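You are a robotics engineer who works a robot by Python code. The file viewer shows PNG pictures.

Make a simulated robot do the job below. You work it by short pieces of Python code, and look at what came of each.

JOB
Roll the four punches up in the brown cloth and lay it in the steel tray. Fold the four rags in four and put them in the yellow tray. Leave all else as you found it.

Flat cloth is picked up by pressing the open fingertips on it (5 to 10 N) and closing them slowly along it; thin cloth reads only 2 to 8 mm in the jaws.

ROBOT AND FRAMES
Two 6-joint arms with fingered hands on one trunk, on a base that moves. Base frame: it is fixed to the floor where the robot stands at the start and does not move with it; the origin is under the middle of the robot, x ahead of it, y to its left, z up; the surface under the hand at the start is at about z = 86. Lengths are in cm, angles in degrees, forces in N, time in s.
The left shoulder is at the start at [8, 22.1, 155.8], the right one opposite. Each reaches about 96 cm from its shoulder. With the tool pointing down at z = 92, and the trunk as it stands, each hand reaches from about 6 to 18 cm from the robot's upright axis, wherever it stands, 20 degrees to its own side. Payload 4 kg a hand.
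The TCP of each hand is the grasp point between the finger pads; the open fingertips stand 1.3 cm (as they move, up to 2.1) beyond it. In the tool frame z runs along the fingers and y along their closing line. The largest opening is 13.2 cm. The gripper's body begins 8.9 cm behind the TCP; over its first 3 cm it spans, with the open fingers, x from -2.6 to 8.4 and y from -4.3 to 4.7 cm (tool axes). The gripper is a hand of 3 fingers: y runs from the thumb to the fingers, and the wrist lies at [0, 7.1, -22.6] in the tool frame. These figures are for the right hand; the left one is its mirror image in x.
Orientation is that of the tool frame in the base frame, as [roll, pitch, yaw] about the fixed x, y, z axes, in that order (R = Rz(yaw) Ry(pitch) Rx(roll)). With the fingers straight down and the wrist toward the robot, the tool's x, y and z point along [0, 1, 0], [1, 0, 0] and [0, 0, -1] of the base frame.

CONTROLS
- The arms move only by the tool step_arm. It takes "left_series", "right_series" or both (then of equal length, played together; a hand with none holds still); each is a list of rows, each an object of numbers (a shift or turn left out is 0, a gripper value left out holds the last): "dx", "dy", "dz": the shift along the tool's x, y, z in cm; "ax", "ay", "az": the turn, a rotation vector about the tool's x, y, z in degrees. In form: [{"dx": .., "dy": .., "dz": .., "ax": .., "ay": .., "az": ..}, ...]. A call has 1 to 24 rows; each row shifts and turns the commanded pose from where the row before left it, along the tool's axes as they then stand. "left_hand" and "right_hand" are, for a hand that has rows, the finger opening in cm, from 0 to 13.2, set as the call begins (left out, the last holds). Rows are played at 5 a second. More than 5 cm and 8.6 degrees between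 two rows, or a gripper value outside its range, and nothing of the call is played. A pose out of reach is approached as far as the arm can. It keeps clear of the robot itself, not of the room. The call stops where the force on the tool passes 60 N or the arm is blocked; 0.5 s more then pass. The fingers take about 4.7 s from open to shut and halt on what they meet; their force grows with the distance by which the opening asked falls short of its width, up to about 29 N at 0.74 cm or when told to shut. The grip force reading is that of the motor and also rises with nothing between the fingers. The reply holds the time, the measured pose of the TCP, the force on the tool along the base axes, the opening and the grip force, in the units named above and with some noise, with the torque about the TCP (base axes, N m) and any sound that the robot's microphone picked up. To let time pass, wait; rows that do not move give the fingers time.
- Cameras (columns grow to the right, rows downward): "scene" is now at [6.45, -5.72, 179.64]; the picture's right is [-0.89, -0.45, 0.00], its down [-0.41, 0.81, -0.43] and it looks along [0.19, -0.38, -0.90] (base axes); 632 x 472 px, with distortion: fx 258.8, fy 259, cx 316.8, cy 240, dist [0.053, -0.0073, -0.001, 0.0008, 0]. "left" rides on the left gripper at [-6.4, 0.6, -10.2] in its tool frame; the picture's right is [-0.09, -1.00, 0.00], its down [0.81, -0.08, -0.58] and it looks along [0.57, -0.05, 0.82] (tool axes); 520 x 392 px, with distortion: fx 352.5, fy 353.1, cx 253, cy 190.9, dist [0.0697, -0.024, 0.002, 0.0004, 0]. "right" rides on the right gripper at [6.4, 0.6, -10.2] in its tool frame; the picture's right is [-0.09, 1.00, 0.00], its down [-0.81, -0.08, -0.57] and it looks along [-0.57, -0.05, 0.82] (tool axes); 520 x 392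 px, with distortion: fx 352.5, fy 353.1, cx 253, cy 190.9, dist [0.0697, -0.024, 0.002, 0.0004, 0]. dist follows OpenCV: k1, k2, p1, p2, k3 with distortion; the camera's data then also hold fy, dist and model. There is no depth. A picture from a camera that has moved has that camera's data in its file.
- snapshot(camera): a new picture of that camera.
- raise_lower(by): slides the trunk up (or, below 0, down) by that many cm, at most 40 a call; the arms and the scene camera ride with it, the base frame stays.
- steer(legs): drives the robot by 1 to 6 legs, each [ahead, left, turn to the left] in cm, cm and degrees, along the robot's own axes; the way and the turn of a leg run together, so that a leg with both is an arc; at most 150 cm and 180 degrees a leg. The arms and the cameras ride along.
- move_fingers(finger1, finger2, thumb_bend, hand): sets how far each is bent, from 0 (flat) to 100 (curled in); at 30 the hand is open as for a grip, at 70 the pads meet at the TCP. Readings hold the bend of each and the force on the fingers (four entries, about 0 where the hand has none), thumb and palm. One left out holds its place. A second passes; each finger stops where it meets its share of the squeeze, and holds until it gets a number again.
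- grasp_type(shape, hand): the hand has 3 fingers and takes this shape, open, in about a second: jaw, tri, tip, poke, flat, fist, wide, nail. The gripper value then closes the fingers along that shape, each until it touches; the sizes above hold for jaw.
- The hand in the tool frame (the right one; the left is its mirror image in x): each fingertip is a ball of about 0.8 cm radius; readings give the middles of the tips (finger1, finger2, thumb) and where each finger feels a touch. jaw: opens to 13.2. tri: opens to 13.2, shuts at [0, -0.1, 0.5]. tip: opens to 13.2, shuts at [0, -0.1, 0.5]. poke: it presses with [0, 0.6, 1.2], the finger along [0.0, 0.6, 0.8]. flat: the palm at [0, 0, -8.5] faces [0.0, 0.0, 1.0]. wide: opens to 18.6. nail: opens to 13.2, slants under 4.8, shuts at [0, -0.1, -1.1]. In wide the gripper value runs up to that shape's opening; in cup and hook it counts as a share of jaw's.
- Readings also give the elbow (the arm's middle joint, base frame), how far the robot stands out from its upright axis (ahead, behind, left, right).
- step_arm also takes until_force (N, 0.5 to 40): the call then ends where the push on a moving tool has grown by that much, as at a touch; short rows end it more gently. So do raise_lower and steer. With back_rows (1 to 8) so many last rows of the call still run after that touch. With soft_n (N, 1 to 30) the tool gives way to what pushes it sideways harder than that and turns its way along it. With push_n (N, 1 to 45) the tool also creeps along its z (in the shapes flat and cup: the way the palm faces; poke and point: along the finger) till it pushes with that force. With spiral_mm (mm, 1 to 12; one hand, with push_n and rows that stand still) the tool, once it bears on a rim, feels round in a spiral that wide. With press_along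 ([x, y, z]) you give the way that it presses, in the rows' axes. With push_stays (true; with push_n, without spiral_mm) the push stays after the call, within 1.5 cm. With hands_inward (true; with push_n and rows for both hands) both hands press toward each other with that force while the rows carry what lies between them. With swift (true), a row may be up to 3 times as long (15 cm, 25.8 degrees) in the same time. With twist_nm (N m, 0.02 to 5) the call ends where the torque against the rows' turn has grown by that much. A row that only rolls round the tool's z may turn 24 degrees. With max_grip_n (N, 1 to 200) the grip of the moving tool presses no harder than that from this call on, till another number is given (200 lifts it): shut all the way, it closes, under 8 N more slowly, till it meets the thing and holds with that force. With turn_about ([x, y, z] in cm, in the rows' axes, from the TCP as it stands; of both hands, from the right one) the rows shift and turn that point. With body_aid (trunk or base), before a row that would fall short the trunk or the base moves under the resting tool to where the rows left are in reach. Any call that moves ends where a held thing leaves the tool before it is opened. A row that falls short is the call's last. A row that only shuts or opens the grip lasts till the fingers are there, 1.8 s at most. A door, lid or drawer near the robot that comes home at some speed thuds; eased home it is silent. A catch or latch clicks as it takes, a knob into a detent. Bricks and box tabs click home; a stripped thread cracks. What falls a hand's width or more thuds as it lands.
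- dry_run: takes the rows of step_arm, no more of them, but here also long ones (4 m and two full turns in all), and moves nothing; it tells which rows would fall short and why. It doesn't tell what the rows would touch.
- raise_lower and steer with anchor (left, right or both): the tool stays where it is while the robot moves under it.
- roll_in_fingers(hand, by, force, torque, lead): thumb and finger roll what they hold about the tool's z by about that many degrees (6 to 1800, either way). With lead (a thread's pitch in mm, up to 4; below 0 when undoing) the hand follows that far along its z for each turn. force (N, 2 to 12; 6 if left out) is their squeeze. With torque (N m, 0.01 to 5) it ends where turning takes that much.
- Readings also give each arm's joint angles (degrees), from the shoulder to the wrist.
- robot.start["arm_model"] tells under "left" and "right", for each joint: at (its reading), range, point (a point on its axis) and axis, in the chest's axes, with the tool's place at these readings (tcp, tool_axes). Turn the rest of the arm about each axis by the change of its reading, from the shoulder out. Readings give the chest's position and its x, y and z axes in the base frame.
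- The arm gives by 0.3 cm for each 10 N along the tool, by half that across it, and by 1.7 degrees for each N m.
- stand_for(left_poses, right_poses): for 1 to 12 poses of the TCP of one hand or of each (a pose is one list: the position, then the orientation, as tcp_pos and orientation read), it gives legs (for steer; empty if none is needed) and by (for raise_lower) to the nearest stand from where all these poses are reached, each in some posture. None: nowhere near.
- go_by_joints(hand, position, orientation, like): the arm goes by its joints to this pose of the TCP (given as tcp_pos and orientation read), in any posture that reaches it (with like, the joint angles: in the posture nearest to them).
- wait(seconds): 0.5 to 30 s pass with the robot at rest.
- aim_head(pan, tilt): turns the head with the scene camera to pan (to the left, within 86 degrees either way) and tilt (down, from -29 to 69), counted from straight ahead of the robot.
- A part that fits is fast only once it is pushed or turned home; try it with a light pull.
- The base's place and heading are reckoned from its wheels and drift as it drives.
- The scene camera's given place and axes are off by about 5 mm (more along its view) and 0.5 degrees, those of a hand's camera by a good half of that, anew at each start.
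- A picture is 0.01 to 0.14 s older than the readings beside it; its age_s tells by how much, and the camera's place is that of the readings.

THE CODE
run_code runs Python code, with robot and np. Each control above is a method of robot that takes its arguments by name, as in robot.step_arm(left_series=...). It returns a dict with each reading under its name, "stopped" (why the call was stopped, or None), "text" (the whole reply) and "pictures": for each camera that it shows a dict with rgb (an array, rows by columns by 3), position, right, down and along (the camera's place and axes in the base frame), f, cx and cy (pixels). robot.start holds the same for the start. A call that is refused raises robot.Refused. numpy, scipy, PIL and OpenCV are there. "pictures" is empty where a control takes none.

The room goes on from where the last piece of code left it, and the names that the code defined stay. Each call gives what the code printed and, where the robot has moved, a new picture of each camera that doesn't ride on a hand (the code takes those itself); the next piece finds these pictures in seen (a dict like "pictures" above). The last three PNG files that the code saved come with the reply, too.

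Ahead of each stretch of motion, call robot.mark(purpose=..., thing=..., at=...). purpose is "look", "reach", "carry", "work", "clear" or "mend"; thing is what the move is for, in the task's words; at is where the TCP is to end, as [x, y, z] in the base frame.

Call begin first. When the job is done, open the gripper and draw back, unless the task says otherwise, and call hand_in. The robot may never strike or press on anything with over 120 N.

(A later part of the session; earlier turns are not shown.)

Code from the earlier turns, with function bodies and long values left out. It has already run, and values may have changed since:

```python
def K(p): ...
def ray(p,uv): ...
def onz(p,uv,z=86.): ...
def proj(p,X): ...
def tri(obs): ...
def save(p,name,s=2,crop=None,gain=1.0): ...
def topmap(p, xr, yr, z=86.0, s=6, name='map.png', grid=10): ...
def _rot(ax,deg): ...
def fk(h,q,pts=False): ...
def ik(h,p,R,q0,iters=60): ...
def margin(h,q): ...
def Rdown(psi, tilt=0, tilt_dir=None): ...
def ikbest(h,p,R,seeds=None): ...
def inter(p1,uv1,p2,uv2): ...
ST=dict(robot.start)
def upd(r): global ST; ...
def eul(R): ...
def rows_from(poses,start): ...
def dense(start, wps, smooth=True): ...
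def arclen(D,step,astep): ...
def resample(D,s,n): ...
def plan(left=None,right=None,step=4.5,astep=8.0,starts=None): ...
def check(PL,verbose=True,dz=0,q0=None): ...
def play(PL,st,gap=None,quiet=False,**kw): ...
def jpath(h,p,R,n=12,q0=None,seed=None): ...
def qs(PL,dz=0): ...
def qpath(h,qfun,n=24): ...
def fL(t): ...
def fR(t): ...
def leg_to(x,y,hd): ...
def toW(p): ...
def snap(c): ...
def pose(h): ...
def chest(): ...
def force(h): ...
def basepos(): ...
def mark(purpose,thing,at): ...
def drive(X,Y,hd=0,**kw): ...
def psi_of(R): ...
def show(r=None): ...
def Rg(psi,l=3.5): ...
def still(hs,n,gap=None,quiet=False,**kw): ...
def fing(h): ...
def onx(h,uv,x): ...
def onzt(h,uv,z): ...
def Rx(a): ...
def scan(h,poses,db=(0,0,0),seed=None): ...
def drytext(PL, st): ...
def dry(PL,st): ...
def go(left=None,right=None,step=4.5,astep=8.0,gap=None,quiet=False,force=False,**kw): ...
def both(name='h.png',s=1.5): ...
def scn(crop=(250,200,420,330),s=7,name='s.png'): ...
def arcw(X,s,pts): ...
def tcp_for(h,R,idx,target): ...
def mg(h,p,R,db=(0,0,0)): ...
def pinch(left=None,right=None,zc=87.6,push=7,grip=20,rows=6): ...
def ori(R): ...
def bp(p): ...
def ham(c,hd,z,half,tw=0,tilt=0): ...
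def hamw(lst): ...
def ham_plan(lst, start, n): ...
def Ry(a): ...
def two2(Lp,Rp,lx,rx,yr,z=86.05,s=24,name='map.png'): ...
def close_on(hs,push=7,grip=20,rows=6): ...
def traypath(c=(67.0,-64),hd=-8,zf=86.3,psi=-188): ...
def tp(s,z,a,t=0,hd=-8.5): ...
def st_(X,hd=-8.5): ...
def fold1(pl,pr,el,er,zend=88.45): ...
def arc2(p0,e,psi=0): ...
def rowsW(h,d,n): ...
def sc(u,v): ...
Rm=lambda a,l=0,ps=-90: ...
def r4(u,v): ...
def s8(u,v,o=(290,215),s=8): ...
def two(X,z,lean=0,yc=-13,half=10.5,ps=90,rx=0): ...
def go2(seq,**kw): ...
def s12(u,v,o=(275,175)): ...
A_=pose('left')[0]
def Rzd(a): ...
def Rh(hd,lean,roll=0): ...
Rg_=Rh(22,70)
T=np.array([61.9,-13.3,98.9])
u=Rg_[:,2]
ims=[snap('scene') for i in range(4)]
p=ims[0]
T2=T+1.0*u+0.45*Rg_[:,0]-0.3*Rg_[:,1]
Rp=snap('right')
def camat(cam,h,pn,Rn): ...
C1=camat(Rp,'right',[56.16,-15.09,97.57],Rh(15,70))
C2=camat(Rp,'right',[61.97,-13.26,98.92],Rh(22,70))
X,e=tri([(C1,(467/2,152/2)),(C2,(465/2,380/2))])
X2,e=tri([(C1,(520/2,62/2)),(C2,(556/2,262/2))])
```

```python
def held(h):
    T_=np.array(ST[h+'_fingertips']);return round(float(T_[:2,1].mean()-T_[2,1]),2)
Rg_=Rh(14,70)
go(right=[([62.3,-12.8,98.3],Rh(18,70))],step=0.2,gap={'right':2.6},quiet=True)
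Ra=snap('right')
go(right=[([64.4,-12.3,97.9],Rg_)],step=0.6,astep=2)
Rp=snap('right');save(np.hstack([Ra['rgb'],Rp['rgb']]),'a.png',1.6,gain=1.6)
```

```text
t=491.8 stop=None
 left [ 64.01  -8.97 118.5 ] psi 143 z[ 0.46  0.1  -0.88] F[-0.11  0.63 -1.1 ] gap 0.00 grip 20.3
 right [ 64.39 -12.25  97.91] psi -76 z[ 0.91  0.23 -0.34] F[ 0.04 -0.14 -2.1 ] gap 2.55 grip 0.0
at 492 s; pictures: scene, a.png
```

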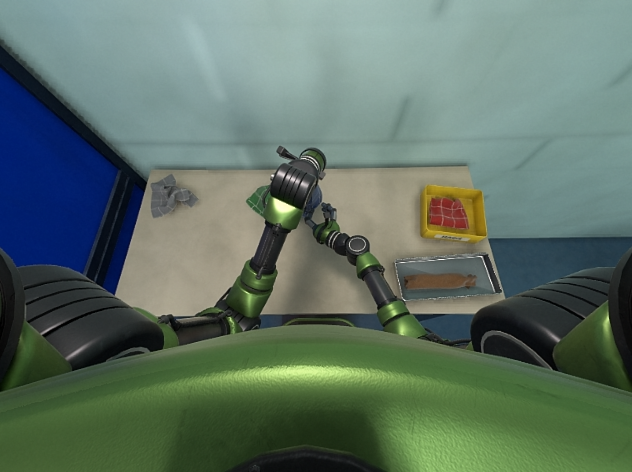

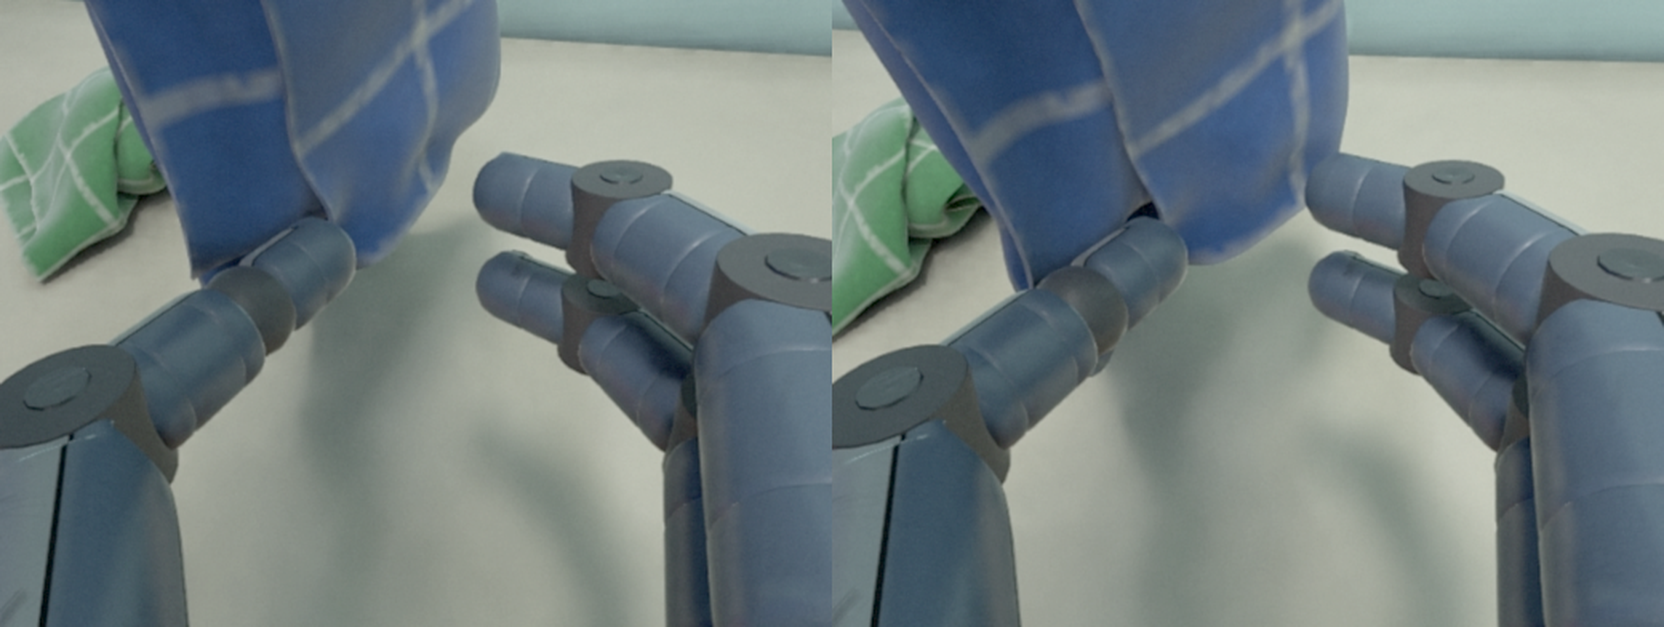

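```python
for hd in (0,-12,-25):
    for l in (35,45,55):
        u=np.array([np.cos(np.radians(hd)),np.sin(np.radians(hd)),0])
        B=np.array([64.2,-12.8,98])
        print(hd,l,scan('right',[(B-5*u,Rh(hd,l)),(B,Rh(hd,l))],seed=[-30,-10,0,100,20,-30,100]))
ims=[snap('scene') for i in range(4)];p=ims[0];p['rgb']=np.mean([i['rgb'] for i in ims],0).astype(np.uint8)
save(p,'s.png',12,crop=(275,175,365,255),gain=1.5)
Lp=snap('left');save(Lp,'a.png',2,gain=1.4)
```

```text
0 35 ['[-26, -10, 103, 30, -50, 93] m44 e0.0 elb[ 15. -35. 118.]', '[-23, -3, 96, 33, -52, 89] m51 e0.0 elb[ 20. -33. 118.]']
0 45 ['[-29, -13, 102, 30, -37, 86] m45 e0.0 elb[ 13. -36. 119.]', '[-25, -7, 96, 34, -40, 81] m51 e0.0 elb[ 17. -34. 118.]']
0 55 ['[-32, -16, 99, 34, -24, 76] m48 e0.0 elb[ 12. -37. 119.]', '[-27, -9, 93, 40, -27, 69] m54 e0.0 elb[ 16. -35. 118.]']
-12 35 ['[-33, -8, 101, 12, -43, 117] m46 e0.0 elb[ 16. -35. 118.]', '[-28, -3, 96, 18, -45, 109] m51 e0.0 elb[ 20. -33. 118.]']
-12 45 ['[-37, -11, 100, 1, -32, 121] m47 e0.0 elb[ 15. -36. 118.]', '[-31, -6, 95, 11, -33, 109] m52 e0.0 elb[ 18. -34. 118.]']
-12 55 ['[-41, -13, 96, -18, -21, 134] m38 e0.0 elb[ 14. -37. 118.]', '[-34, -8, 92, 0, -20, 114] m55 e0.0 elb[ 17. -35. 118.]']
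-25 35 ['[-39, -5, 98, -10, -43, 145] m27 e0.0 elb[ 18. -33. 118.]', '[-33, -1, 94, -2, -42, 135] m37 e0.0 elb[ 20. -32. 118.]']
-25 45 ['[-44, -6, 95, -27, -37, 156] m16 e0.0 elb[ 18. -34. 118.]', '[-37, -3, 92, -18, -34, 144] m28 e0.0 elb[ 19. -33. 118.]']
-25 55 ['[-48, -6, 91, -49, -33, 171] m1 e0.0 elb[ 17. -34. 118.]', '[-40, -4, 88, -40, -27, 160] m12 e0.0 elb[ 19. -33. 118.]']
at 493 s; pictures: s.png, a.png
```

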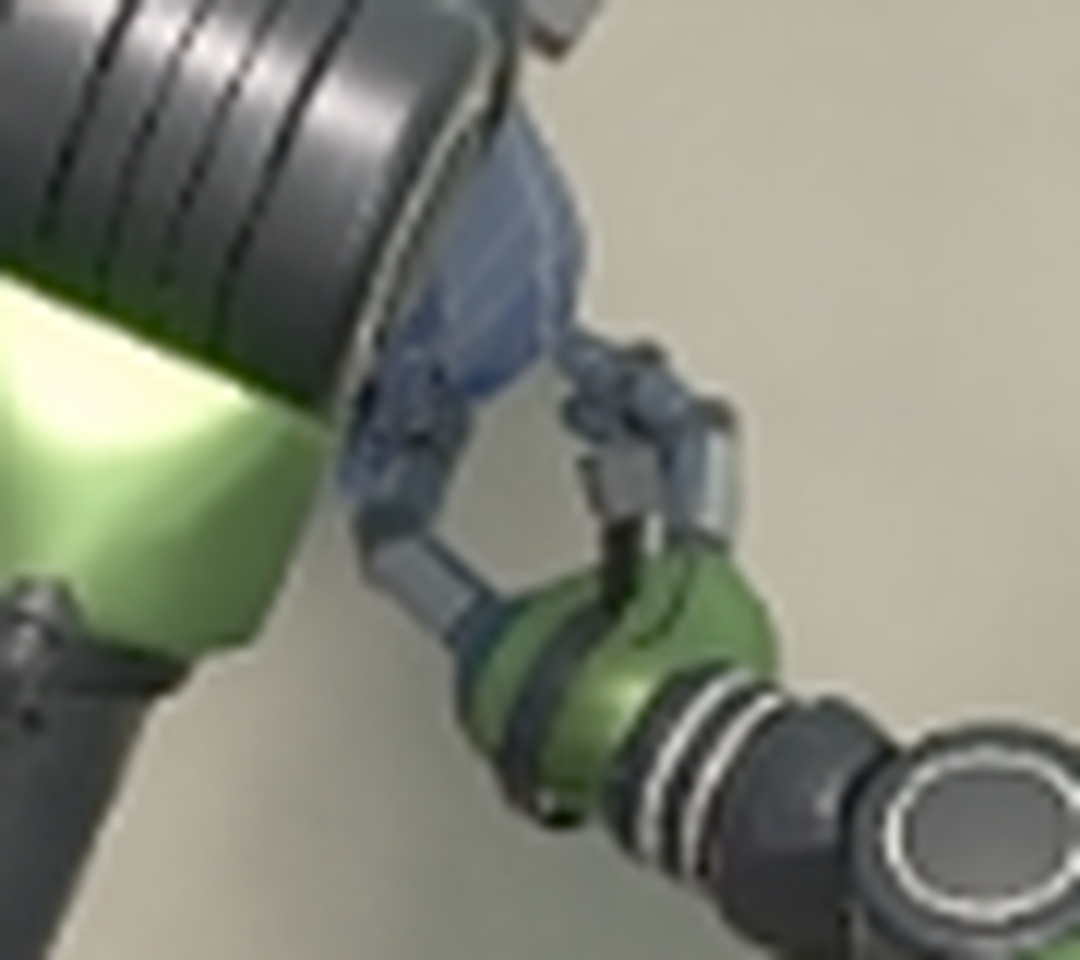

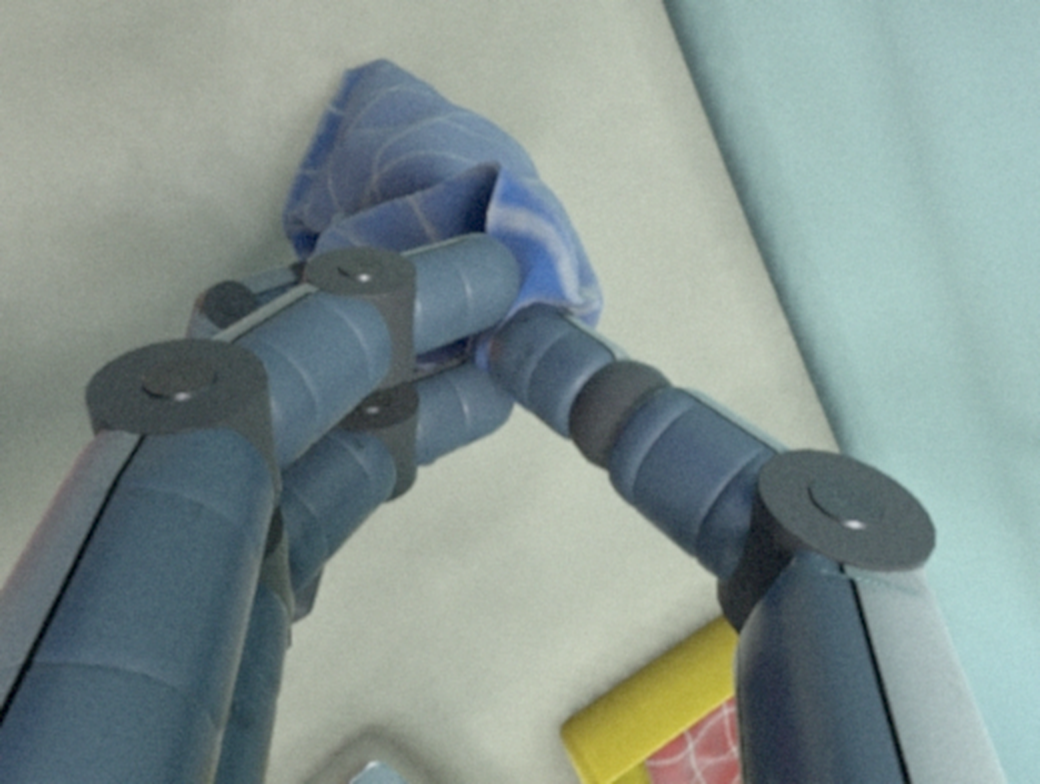

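```python
mark('mend','blue rag: lay its second corner free on the bench',[60,-18,108.6])
Rw=[([59,-15,98.5],Rh(18,62)),([55,-27,98.5],Rh(12,38)),([57,-35,97],Rm(12,12,-108))]
Lw=[([64,-9,118.5],Rdown(147,28,12)),([63,-11.5,116],Rdown(142,26,8)),([60,-18,109.3],Rdown(134,18,0))]
PL,st=plan(None,Rw,3,6);check(PL);print(drytext(PL,st))
go(right=Rw[:1],step=3,astep=6,gap={'right':2.0},quiet=True)
go(left=Lw[1:],right=Rw[1:],step=2.2,astep=5)
Lp,Rp=both('h.png')
ims=[snap('scene') for i in range(4)];p=ims[0];p['rgb']=np.mean([i['rgb'] for i in ims],0).astype(np.uint8)
save(p,'s.png',12,crop=(285,190,375,270),gain=1.5)
```

```text
right rows 14 min margin 25 err 0.01 maxjump 9 end q [ 20.  -5.   0.  98.  55. -90.  85.]
every row is in reach
t=497.8 stop=None
 left [ 59.93 -17.99 109.28] psi 133 z[ 0.31  0.   -0.95] F[-0.43  0.47 -0.8 ] gap 0.00 grip 19.5
 right [ 56.82 -35.02  96.98] psi -106 z[ 0.2   0.21 -0.96] F[ 0.57 -0.2  -1.1 ] gap 2.00 grip 0.1
at 498 s; pictures: scene, h.png, s.png
```

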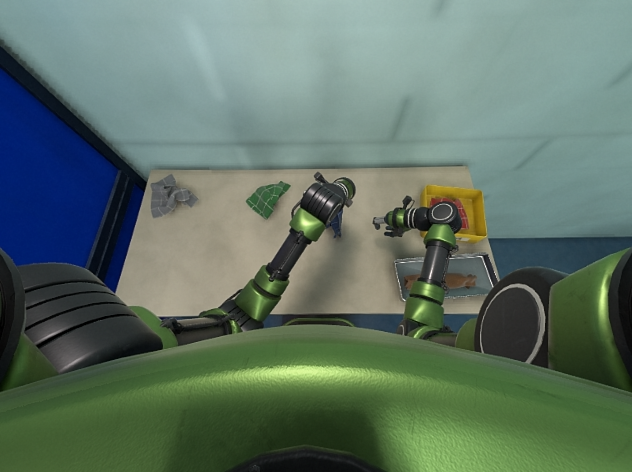

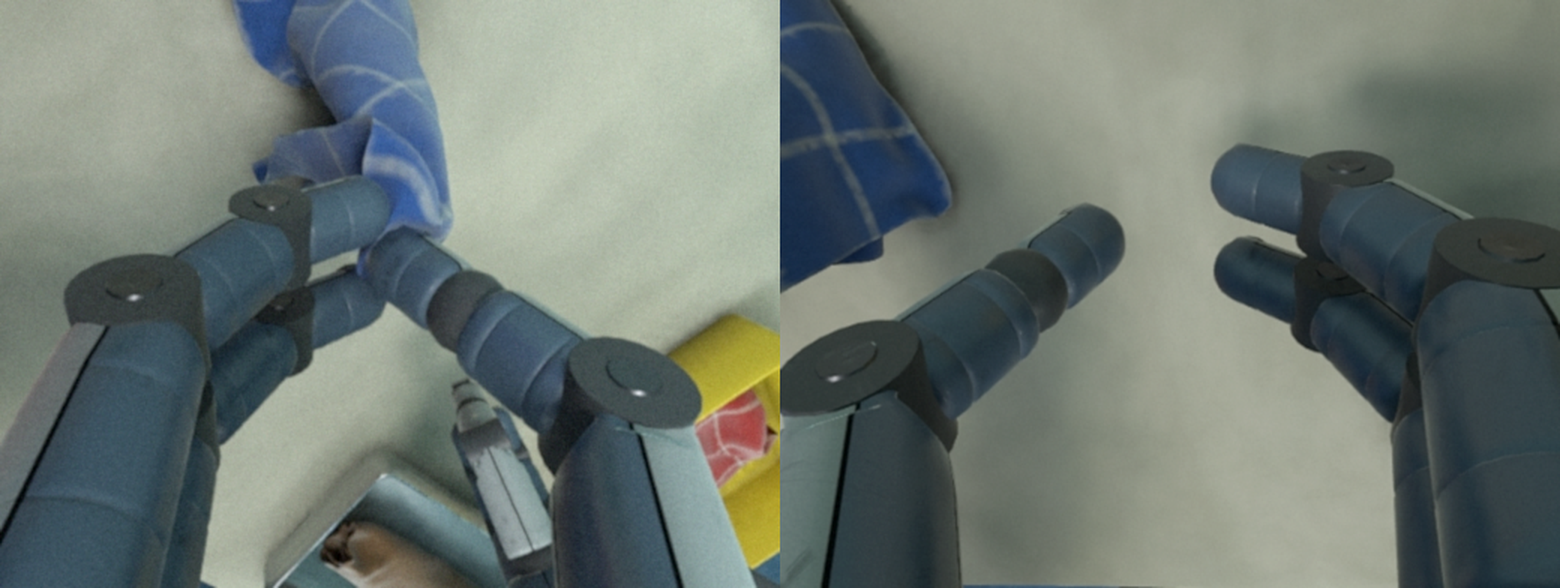

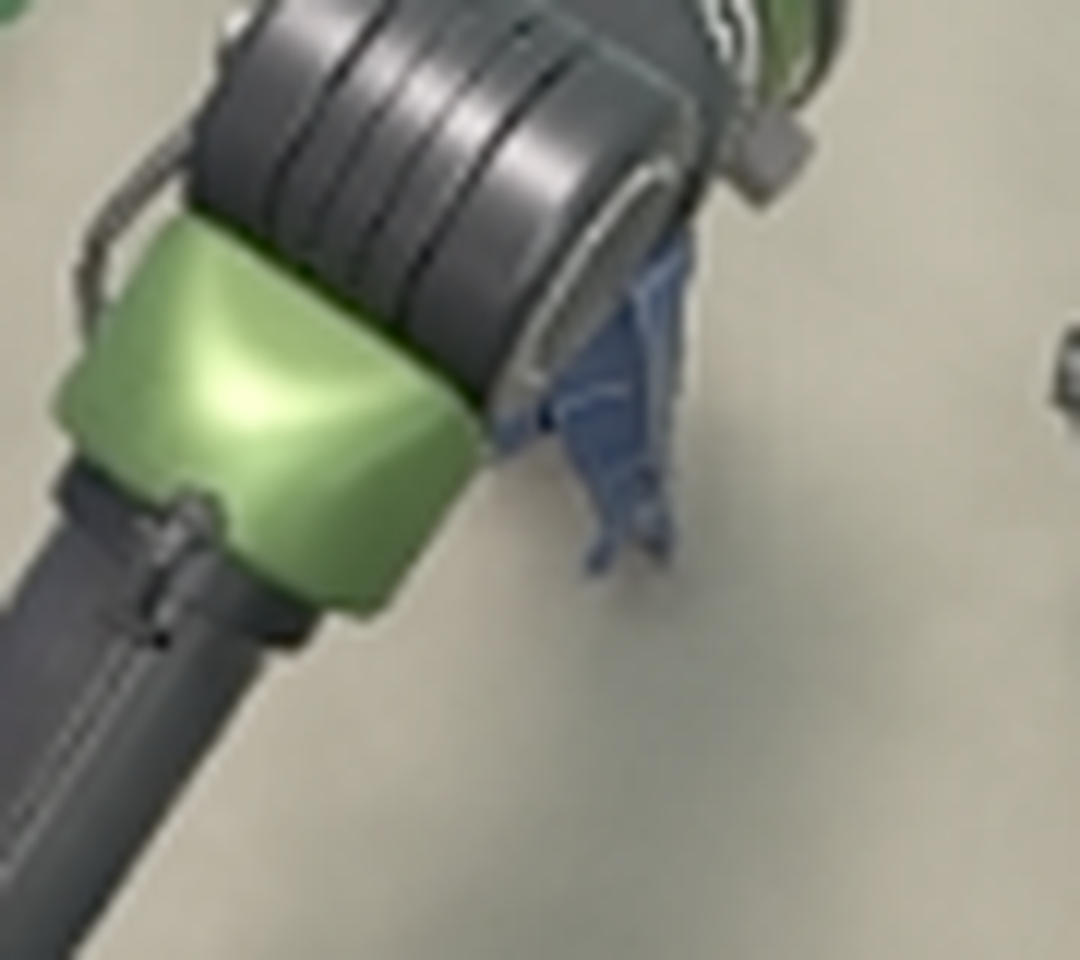

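```python
Lw=[([60,-17,108.0],Rdown(132,17,0)),([60,-12.5,106.3],Rdown(126,14,0)),([59.5,-7,102.8],Rdown(116,10,0)),([59,-3,98.5],Rdown(106,6,0))]
go(left=Lw,step=1.8,astep=5)
Lp,Rp=both('h.png')
ims=[snap('scene') for i in range(4)];p=ims[0];p['rgb']=np.mean([i['rgb'] for i in ims],0).astype(np.uint8)
save(p,'s.png',12,crop=(275,185,365,265),gain=1.5)
```

```text
t=501.3 stop=None
 left [59.09 -3.03 98.52] psi 106 z[ 0.11 -0.   -0.99] F[-0.02 -0.45  0.  ] gap 0.00 grip 20.6
 right [ 56.83 -35.    97.  ] psi -106 z[ 0.2   0.21 -0.96] F[ 0.7  -0.39 -0.6 ] gap 2.00 grip 0.0
at 501 s; pictures: scene, h.png, s.png
```

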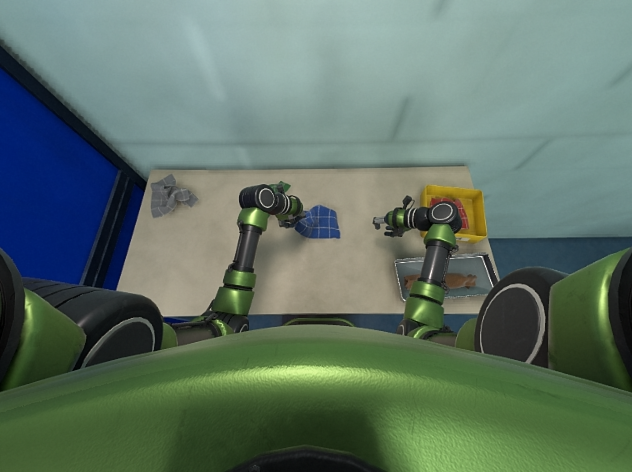

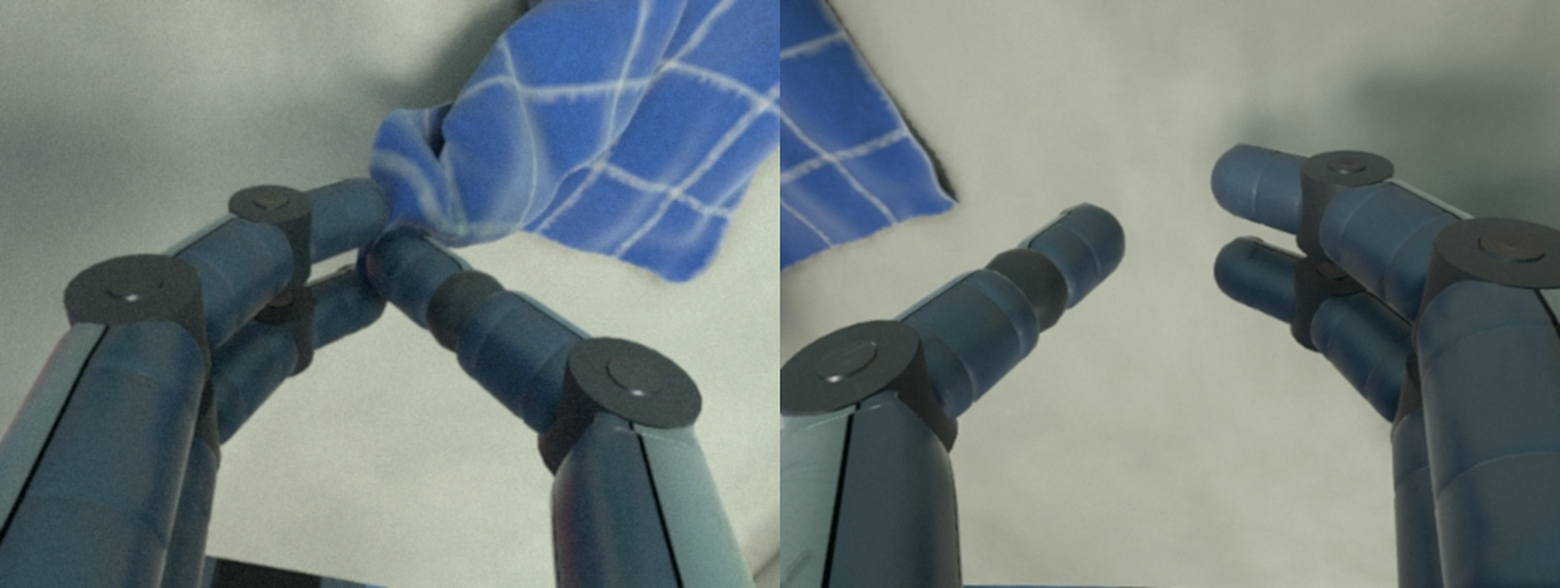

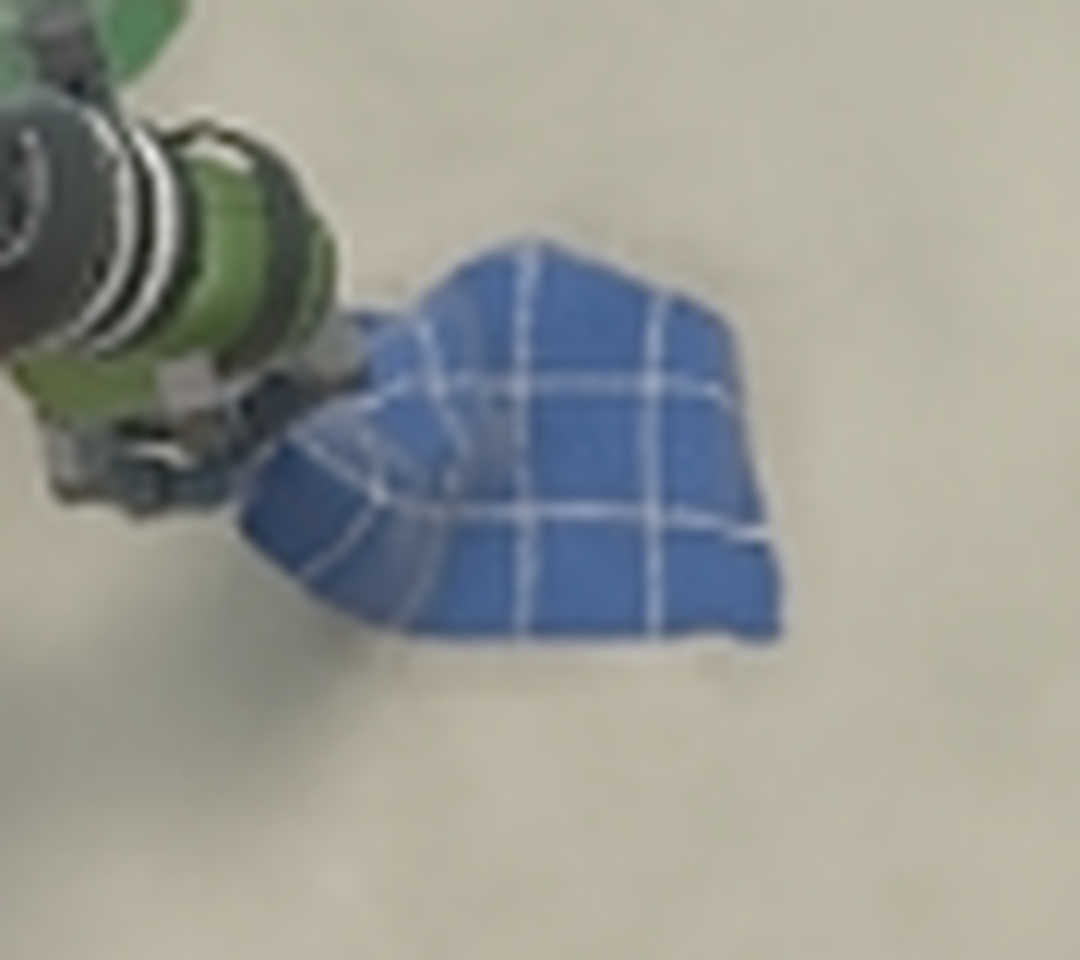

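```python
def s12(u,v,o=(275,185)): return (o[0]+u/12,o[1]+v/12)
B,e=tri([(p,s12(783,640)),(Rp,((956-780)/1.5,204/1.5))]);print(B,e)
mark('mend','blue rag: pinch its second corner',[B[0]+2,B[1]+2,87.6])
go(right=[([58,-26,94],Rm(5,5,-97)),([B[0]+2.0,B[1]+2.0,89.9],Rdown(-88))],step=3,astep=7)
Rp=snap('right');save(Rp,'a.png',2,gain=1.3)
topmap(Rp,(52,66),(-26,-10),86.15,50,'map.png',1)
```

```text
[ 57.77 -21.01  85.6 ] [0.33038464949613167, 0.3303846494961366]
t=503.4 stop=None
 left [59.1  -2.97 98.51] psi 106 z[ 0.11 -0.   -0.99] F[-0.16  0.54 -0.3 ] gap 0.00 grip 20.3
 right [ 59.87 -18.95  89.92] psi -88 z[-0. -0. -1.] F[ 0.47 -0.6  -0.3 ] gap 2.00 grip 0.0
at 503 s; pictures: scene, a.png, map.png
```

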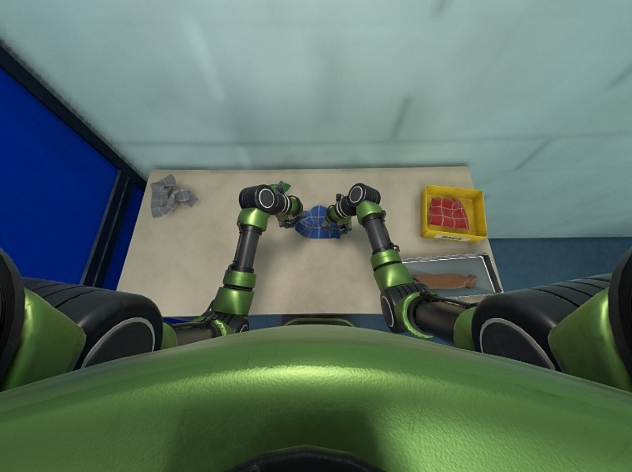

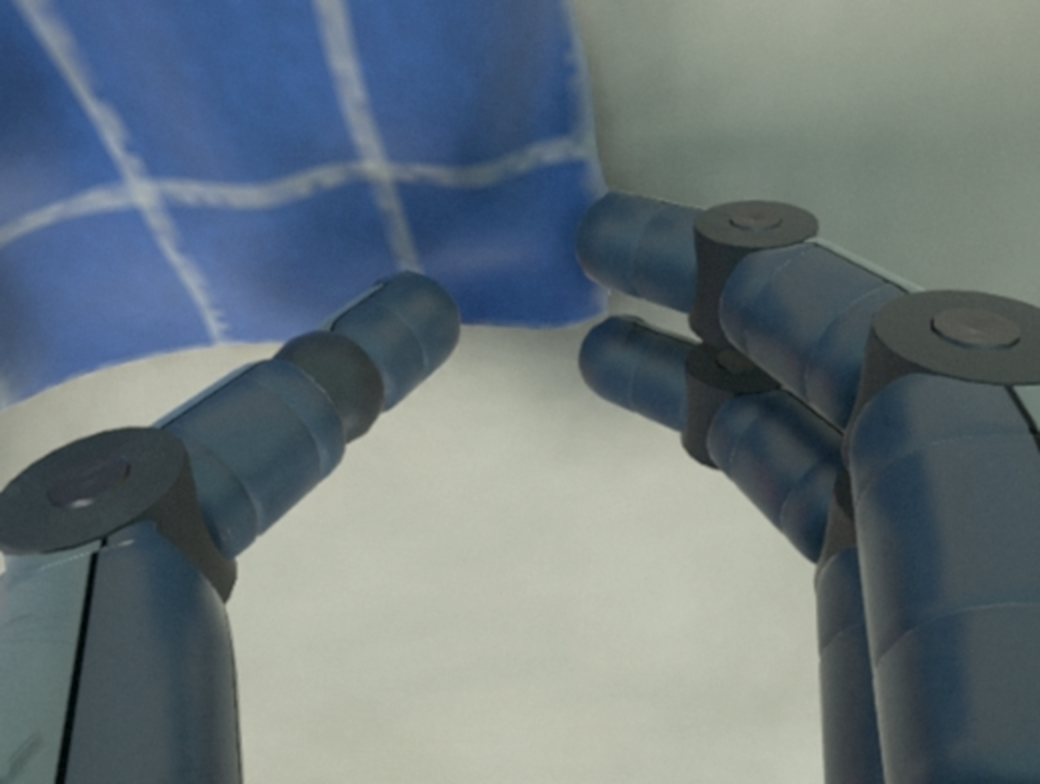

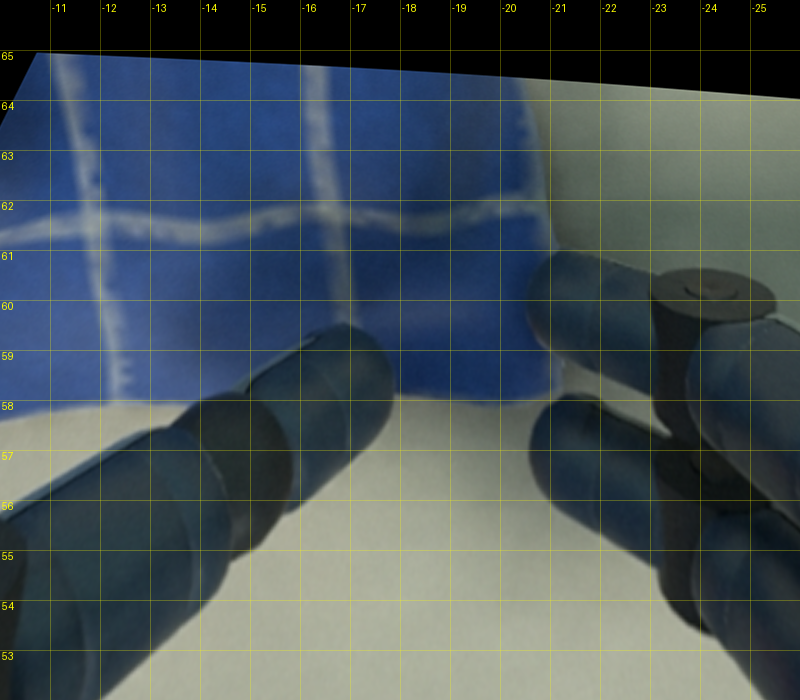

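```python
pinch(right=([60.0,-18.75],Rx(2)@Rdown(-86)))
print(held('right'),held('left'))
Rp=snap('right');save(Rp,'a.png',2,gain=1.3)
```

```text
pressed {'right': (array([ 60.07, -18.74,  87.54]), array([-0.97, -0.72,  7.7 ]))}
t=510.5 stop=None
 left [59.1  -2.97 98.52] psi 106 z[ 0.11 -0.   -0.99] F[-0.21  0.23  0.  ] gap 0.00 grip 20.5
 right [ 60.1  -18.74  87.56] psi -86 z[ 0.    0.04 -1.  ] F[1.16 1.07 5.1 ] gap 0.00 grip 19.7
0.96 1.11
at 511 s; pictures: scene, a.png
```

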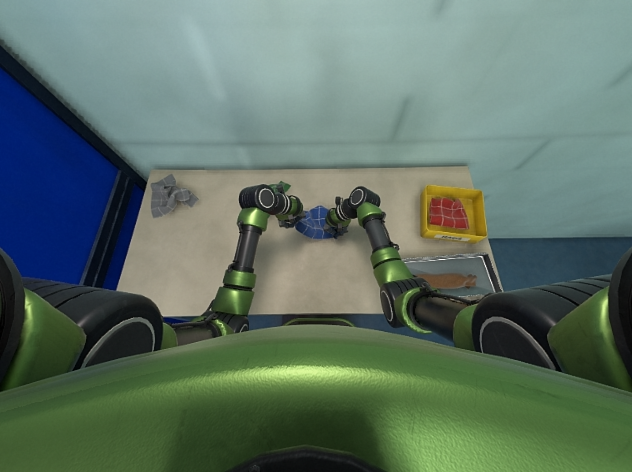

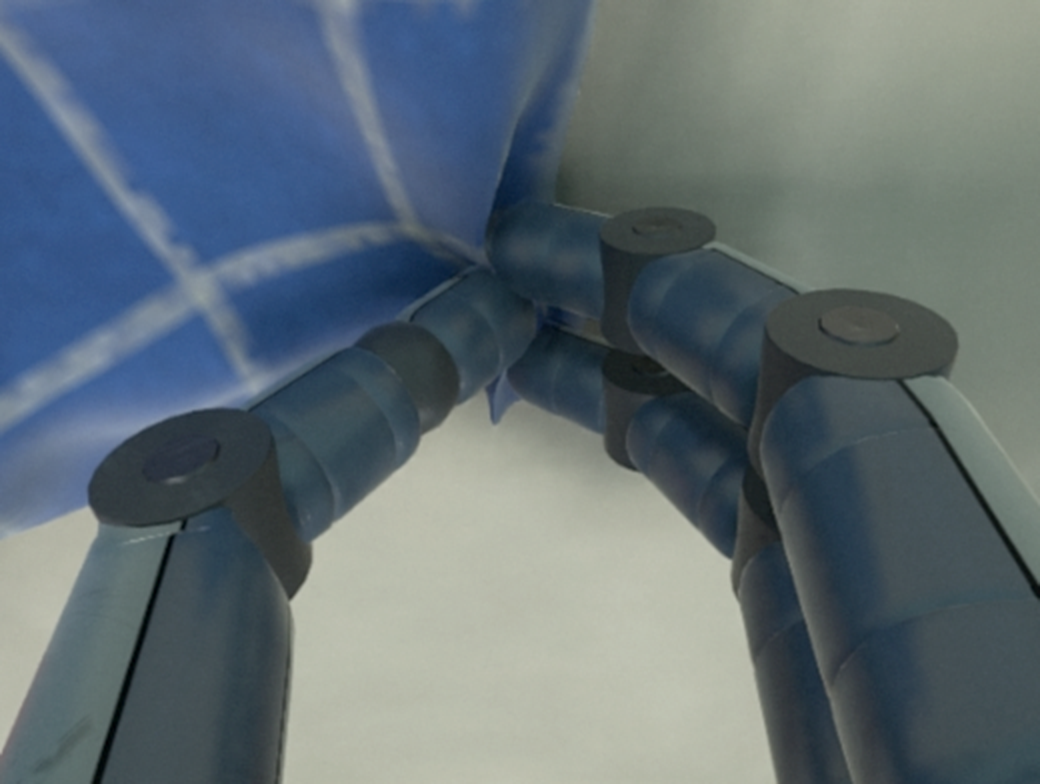

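```python
mark('mend','blue rag: hang it from two corners',[57,-22,114])
a,b=two(58.5,102,10,-11,10.0)
go(left=[([59,-2.5,99],Rdown(102,6,0)),a],right=[([59.8,-19.3,92],Rdown(-87)),b],step=2.2,astep=5,quiet=True)
print(held('left'),held('right'))
if held('right')>0.6:
    go2([two(57,114.5,26,-11.5,10.2)],step=2.5,astep=5)
Lp,Rp=both('h.png')
scn((260,170,380,280),8)
```

```text
1.09 0.96
t=515.3 stop=None
 left [ 56.89  -1.35 114.55] psi 90 z[ 0.44  0.   -0.9 ] F[-2.51  2.08  0.5 ] gap 0.00 grip 19.5
 right [ 57.   -21.72 114.52] psi -90 z[ 0.44  0.   -0.9 ] F[ 0.26 -0.15 -1.4 ] gap 0.00 grip 19.6
at 516 s; pictures: scene, h.png, s.png
```

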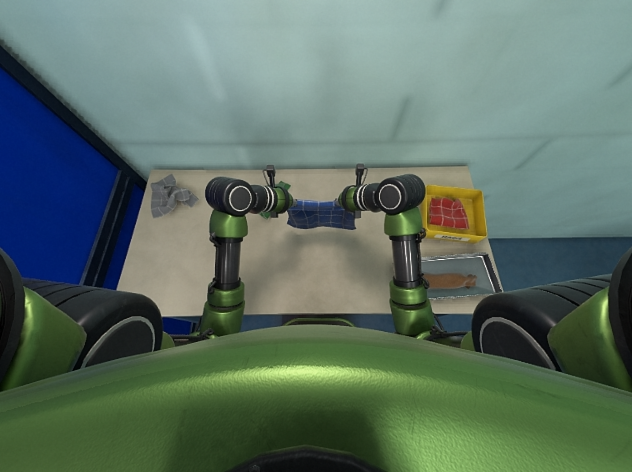

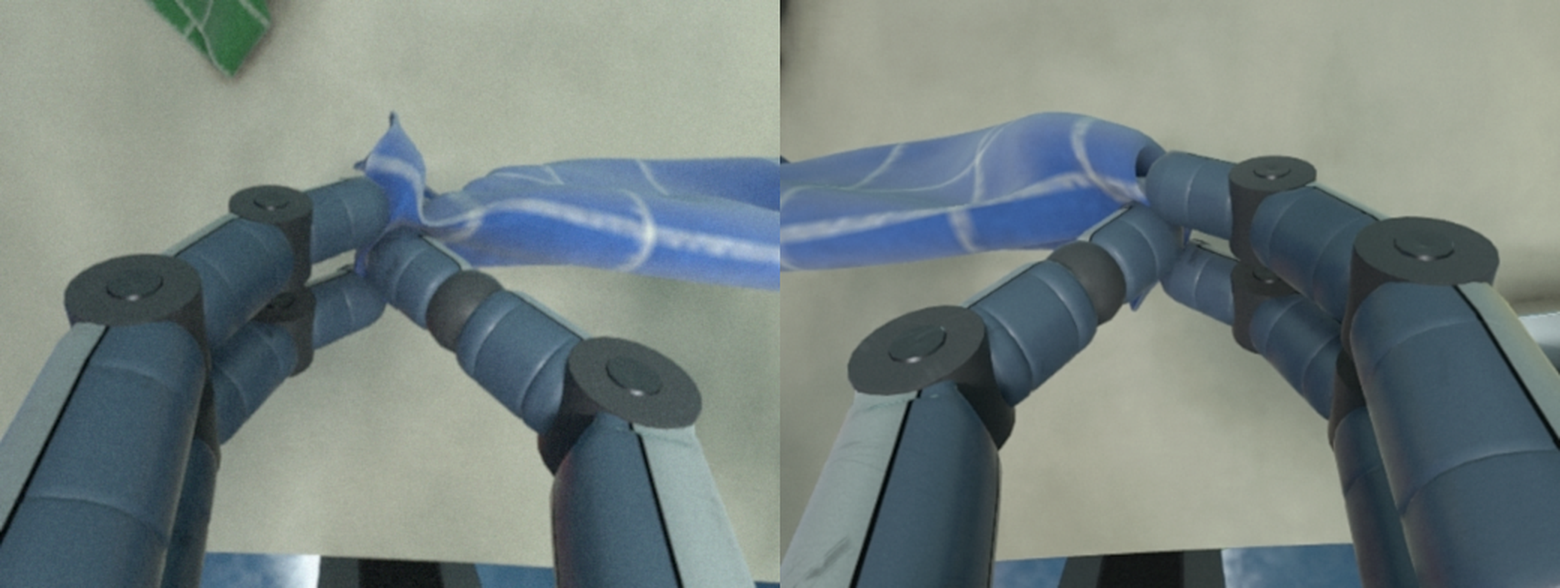

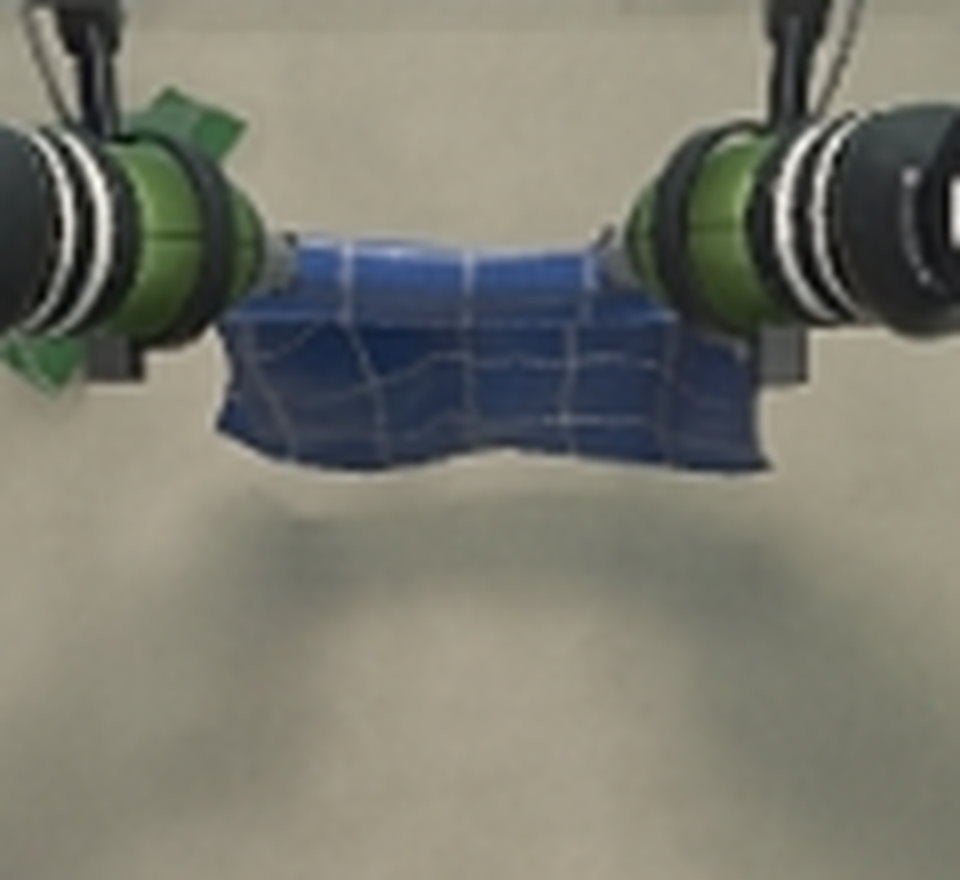

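```python
FC=np.array([55.0,-20.0]);TH=32
def fr(s,t,c=None,th=None):
    c=FC if c is None else c;a=np.radians(TH if th is None else th)
    return np.array(c)+s*np.array([np.cos(a),np.sin(a)])+t*np.array([-np.sin(a),np.cos(a)])
def P3(s,t,z): return [*fr(s,t),z]
def sl(s,z,lean,half=10.2,dl=-10,dr=0,t0=0):
    return (P3(s,t0+half,z),Rdown(90+TH+dl,lean,TH*0.6)),(P3(s,t0-half,z),Rdown(-90+TH+dr,lean,TH*0.6))
SL=[sl(-8,113.5,26),sl(-6,109,24),sl(2,103,20),sl(6.5,99,16),sl(3,96.5,12),sl(-2.5,92.5,6),sl(-4.6,88.3,0)]
for h,i in (('left',0),('right',1)):
    for s in scan(h,[x[i] for x in SL],seed=ST[h+'_joint angles']): print(h,s)
def Rt(ps,tilt,d): return Rdown(ps,tilt,d)
print('fold2')
for s in scan('right',[(P3(0,-11.3,87.6),Rdown(-90+TH)),(P3(0,-8,94),Rt(-90+TH,10,TH-90)),(P3(0,0,97),Rt(-90+TH,22,TH-90)),(P3(0,10.5,88.8),Rt(-90+TH,32,TH-90)),(P3(0,15,88),Rdown(-90+TH))],seed=ST['right_joint angles']): print(s)
print('carry')
for ps in (-148,-140): print(scan('right',[(P3(4,6.6,87.7),Rdown(ps)),(P3(2,2,96),Rdown(ps,5,0))],seed=[-20,0,0,90,10,-50,150]))
```

```text
left [-60, -13, 136, -14, -77, 160] m11 e0.0 elb[ 15.  14. 118.]
left [-54, -16, 130, -9, -69, 157] m15 e0.0 elb[ 14.  15. 119.]
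left [-35, -14, 119, 9, -62, 139] m28 e0.0 elb[ 14.  13. 118.]
left [-25, -10, 110, 19, -61, 128] m37 e0.0 elb[ 16.  11. 118.]
left [-29, -11, 107, 20, -59, 132] m40 e0.0 elb[ 15.  12. 118.]
left [-35, -12, 102, 21, -55, 138] m34 e0.0 elb[ 14.  13. 118.]
left [-35, -10, 94, 27, -52, 136] m36 e0.0 elb[ 15.  12. 118.]
right [16, -4, 129, 51, -115, 64] m0 e7.1 elb[ 19. -34. 118.]
right [12, -4, 121, 46, -115, 60] m0 e3.1 elb[ 19. -34. 118.]
right [3, 5, 101, 42, -109, 61] m6 e0.0 elb[ 25. -34. 119.]
right [-1, 12, 86, 40, -104, 61] m11 e0.0 elb[ 29. -34. 120.]
right [1, 10, 85, 38, -105, 60] m10 e0.0 elb[ 28. -34. 120.]
right [4, 7, 83, 35, -107, 57] m8 e0.0 elb[ 26. -34. 119.]
right [4, 9, 73, 33, -106, 56] m9 e0.0 elb[ 27. -35. 119.]
fold2
[2, 17, 61, 33, -101, 56] m14 e0.0 elb[ 32. -34. 121.]
[-6, 8, 85, 28, -106, 69] m9 e0.0 elb[ 27. -33. 119.]
[-23, 2, 98, 18, -102, 85] m13 e0.0 elb[ 22. -32. 119.]
[-44, 4, 81, 8, -83, 101] m32 e0.0 elb[ 22. -30. 119.]
[-32, 3, 80, 40, -85, 85] m30 e0.0 elb[ 22. -31. 119.]
carry
['[-30, -2, 85, 2, -43, 172] m0 e2.6 elb[ 20. -33. 118.]', '[-23, -8, 104, 5, -52, 169] m3 e0.0 elb[ 16. -35. 118.]']
['[-28, -2, 85, 11, -44, 163] m9 e0.0 elb[ 20. -33. 118.]', '[-22, -8, 104, 13, -54, 157] m15 e0.0 elb[ 16. -34. 118.]']
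at 516 s; pictures: none, as the robot has not moved
```

```python
def sl(s,z,lean,half=10.2,dl=-10,dr=-12,t0=0):
    return (P3(s,t0+half,z),Rdown(90+TH+dl,lean,TH*0.5)),(P3(s,t0-half,z),Rdown(-90+TH+dr,lean+max(0,(z-100)*0.4),TH*0.3))
S1=[sl(-9.5,113.2,26),sl(-9.5,110.6,25),sl(-6,108.6,24),sl(0.5,104,20),sl(6,99.5,16)]
mark('work','blue rag: lay it down into its first fold',S1[-1][0][0])
PL,st=plan([a for a,b in S1],[b for a,b in S1],2.0,4);check(PL);print(drytext(PL,st))
print(np.round([np.linalg.norm(a[0]-b[0]) for a,b in zip(PL['left'],PL['right'])],1))
```

```text
left rows 22 min margin 8 err 0.00 maxjump 7 end q [-26. -10.   0. 111.  20. -61. 129.]
right rows 22 min margin 2 err 0.00 maxjump 5 end q [ -1.   9.   0.  90.  40. -97.  71.]
every row is in reach
[20.5 20.6 20.8 21.  21.2 21.5 21.8 22.1 21.6 21.1 20.7 20.7 20.7 20.6 20.6 20.5 20.5 20.5 20.4 20.4 20.4 20.4]
at 516 s; pictures: scene
```

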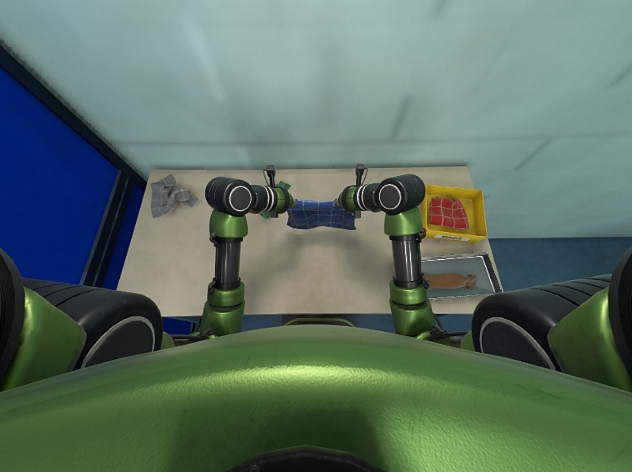

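```python
from scipy.spatial.transform import Rotation as RT, Slerp
from scipy.interpolate import PchipInterpolator
def plan2(seq,step=2.0,astep=4):
    st={h:pose(h) for h in ('left','right')}
    W={'left':[st['left']]+[a for a,b in seq],'right':[st['right']]+[b for a,b in seq]}
    t=[0]
    for k in range(len(seq)):
        d=0
        for h in W:
            (p0,R0),(p1,R1)=W[h][k],W[h][k+1]
            d=max(d,np.linalg.norm(np.array(p1)-p0)/step,np.degrees(RT.from_matrix(R0.T@R1).magnitude())/astep)
        t.append(t[-1]+max(d,1e-3))
    n=int(np.ceil(t[-1]));ts=np.linspace(0,t[-1],n+1)[1:];ts[-1]=t[-1]
    PL={}
    mid=np.array([(np.array(a[0])+np.array(b[0]))/2 for a,b in zip(W['left'],W['right'])])
    dif=np.array([(np.array(a[0])-np.array(b[0]))/2 for a,b in zip(W['left'],W['right'])])
    M=PchipInterpolator(t,mid)(ts);Dv=PchipInterpolator(t,dif)(ts);Ln=np.interp(ts,t,np.linalg.norm(dif,axis=1))
    Dv=Dv/np.linalg.norm(Dv,axis=1)[:,None]*Ln[:,None]
    for h,sg in (('left',1),('right',-1)):
        Rs=Slerp(t,RT.from_matrix([w[1] for w in W[h]]))(ts).as_matrix()
        PL[h]=[(M[i]+sg*Dv[i],Rs[i]) for i in range(n)]
    return PL,st
def go2(seq,step=2.0,astep=4,**kw):
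    PL,st=plan2(seq,step,astep);t=drytext(PL,st)
    if 'fall short' in t: print(t);check(PL);raise RuntimeError('not reachable')
    return play(PL,st,**kw)
go2(S1)
Lp,Rp=both('h.png')
p=snap('scene');topmap(p,(34,76),(-42,2),86.1,20,'map0.png',2)
```

```text
t=523.3 stop=None
 left [54.71 -8.18 99.48] psi 112 z[ 0.27  0.07 -0.96] F[-1.13  0.85  0.  ] gap 0.00 grip 20.0
 right [ 65.53 -25.49  99.52] psi -70 z[ 0.27  0.04 -0.96] F[-0.21  0.23 -0.6 ] gap 0.00 grip 19.6
at 523 s; pictures: scene, h.png, map0.png
```

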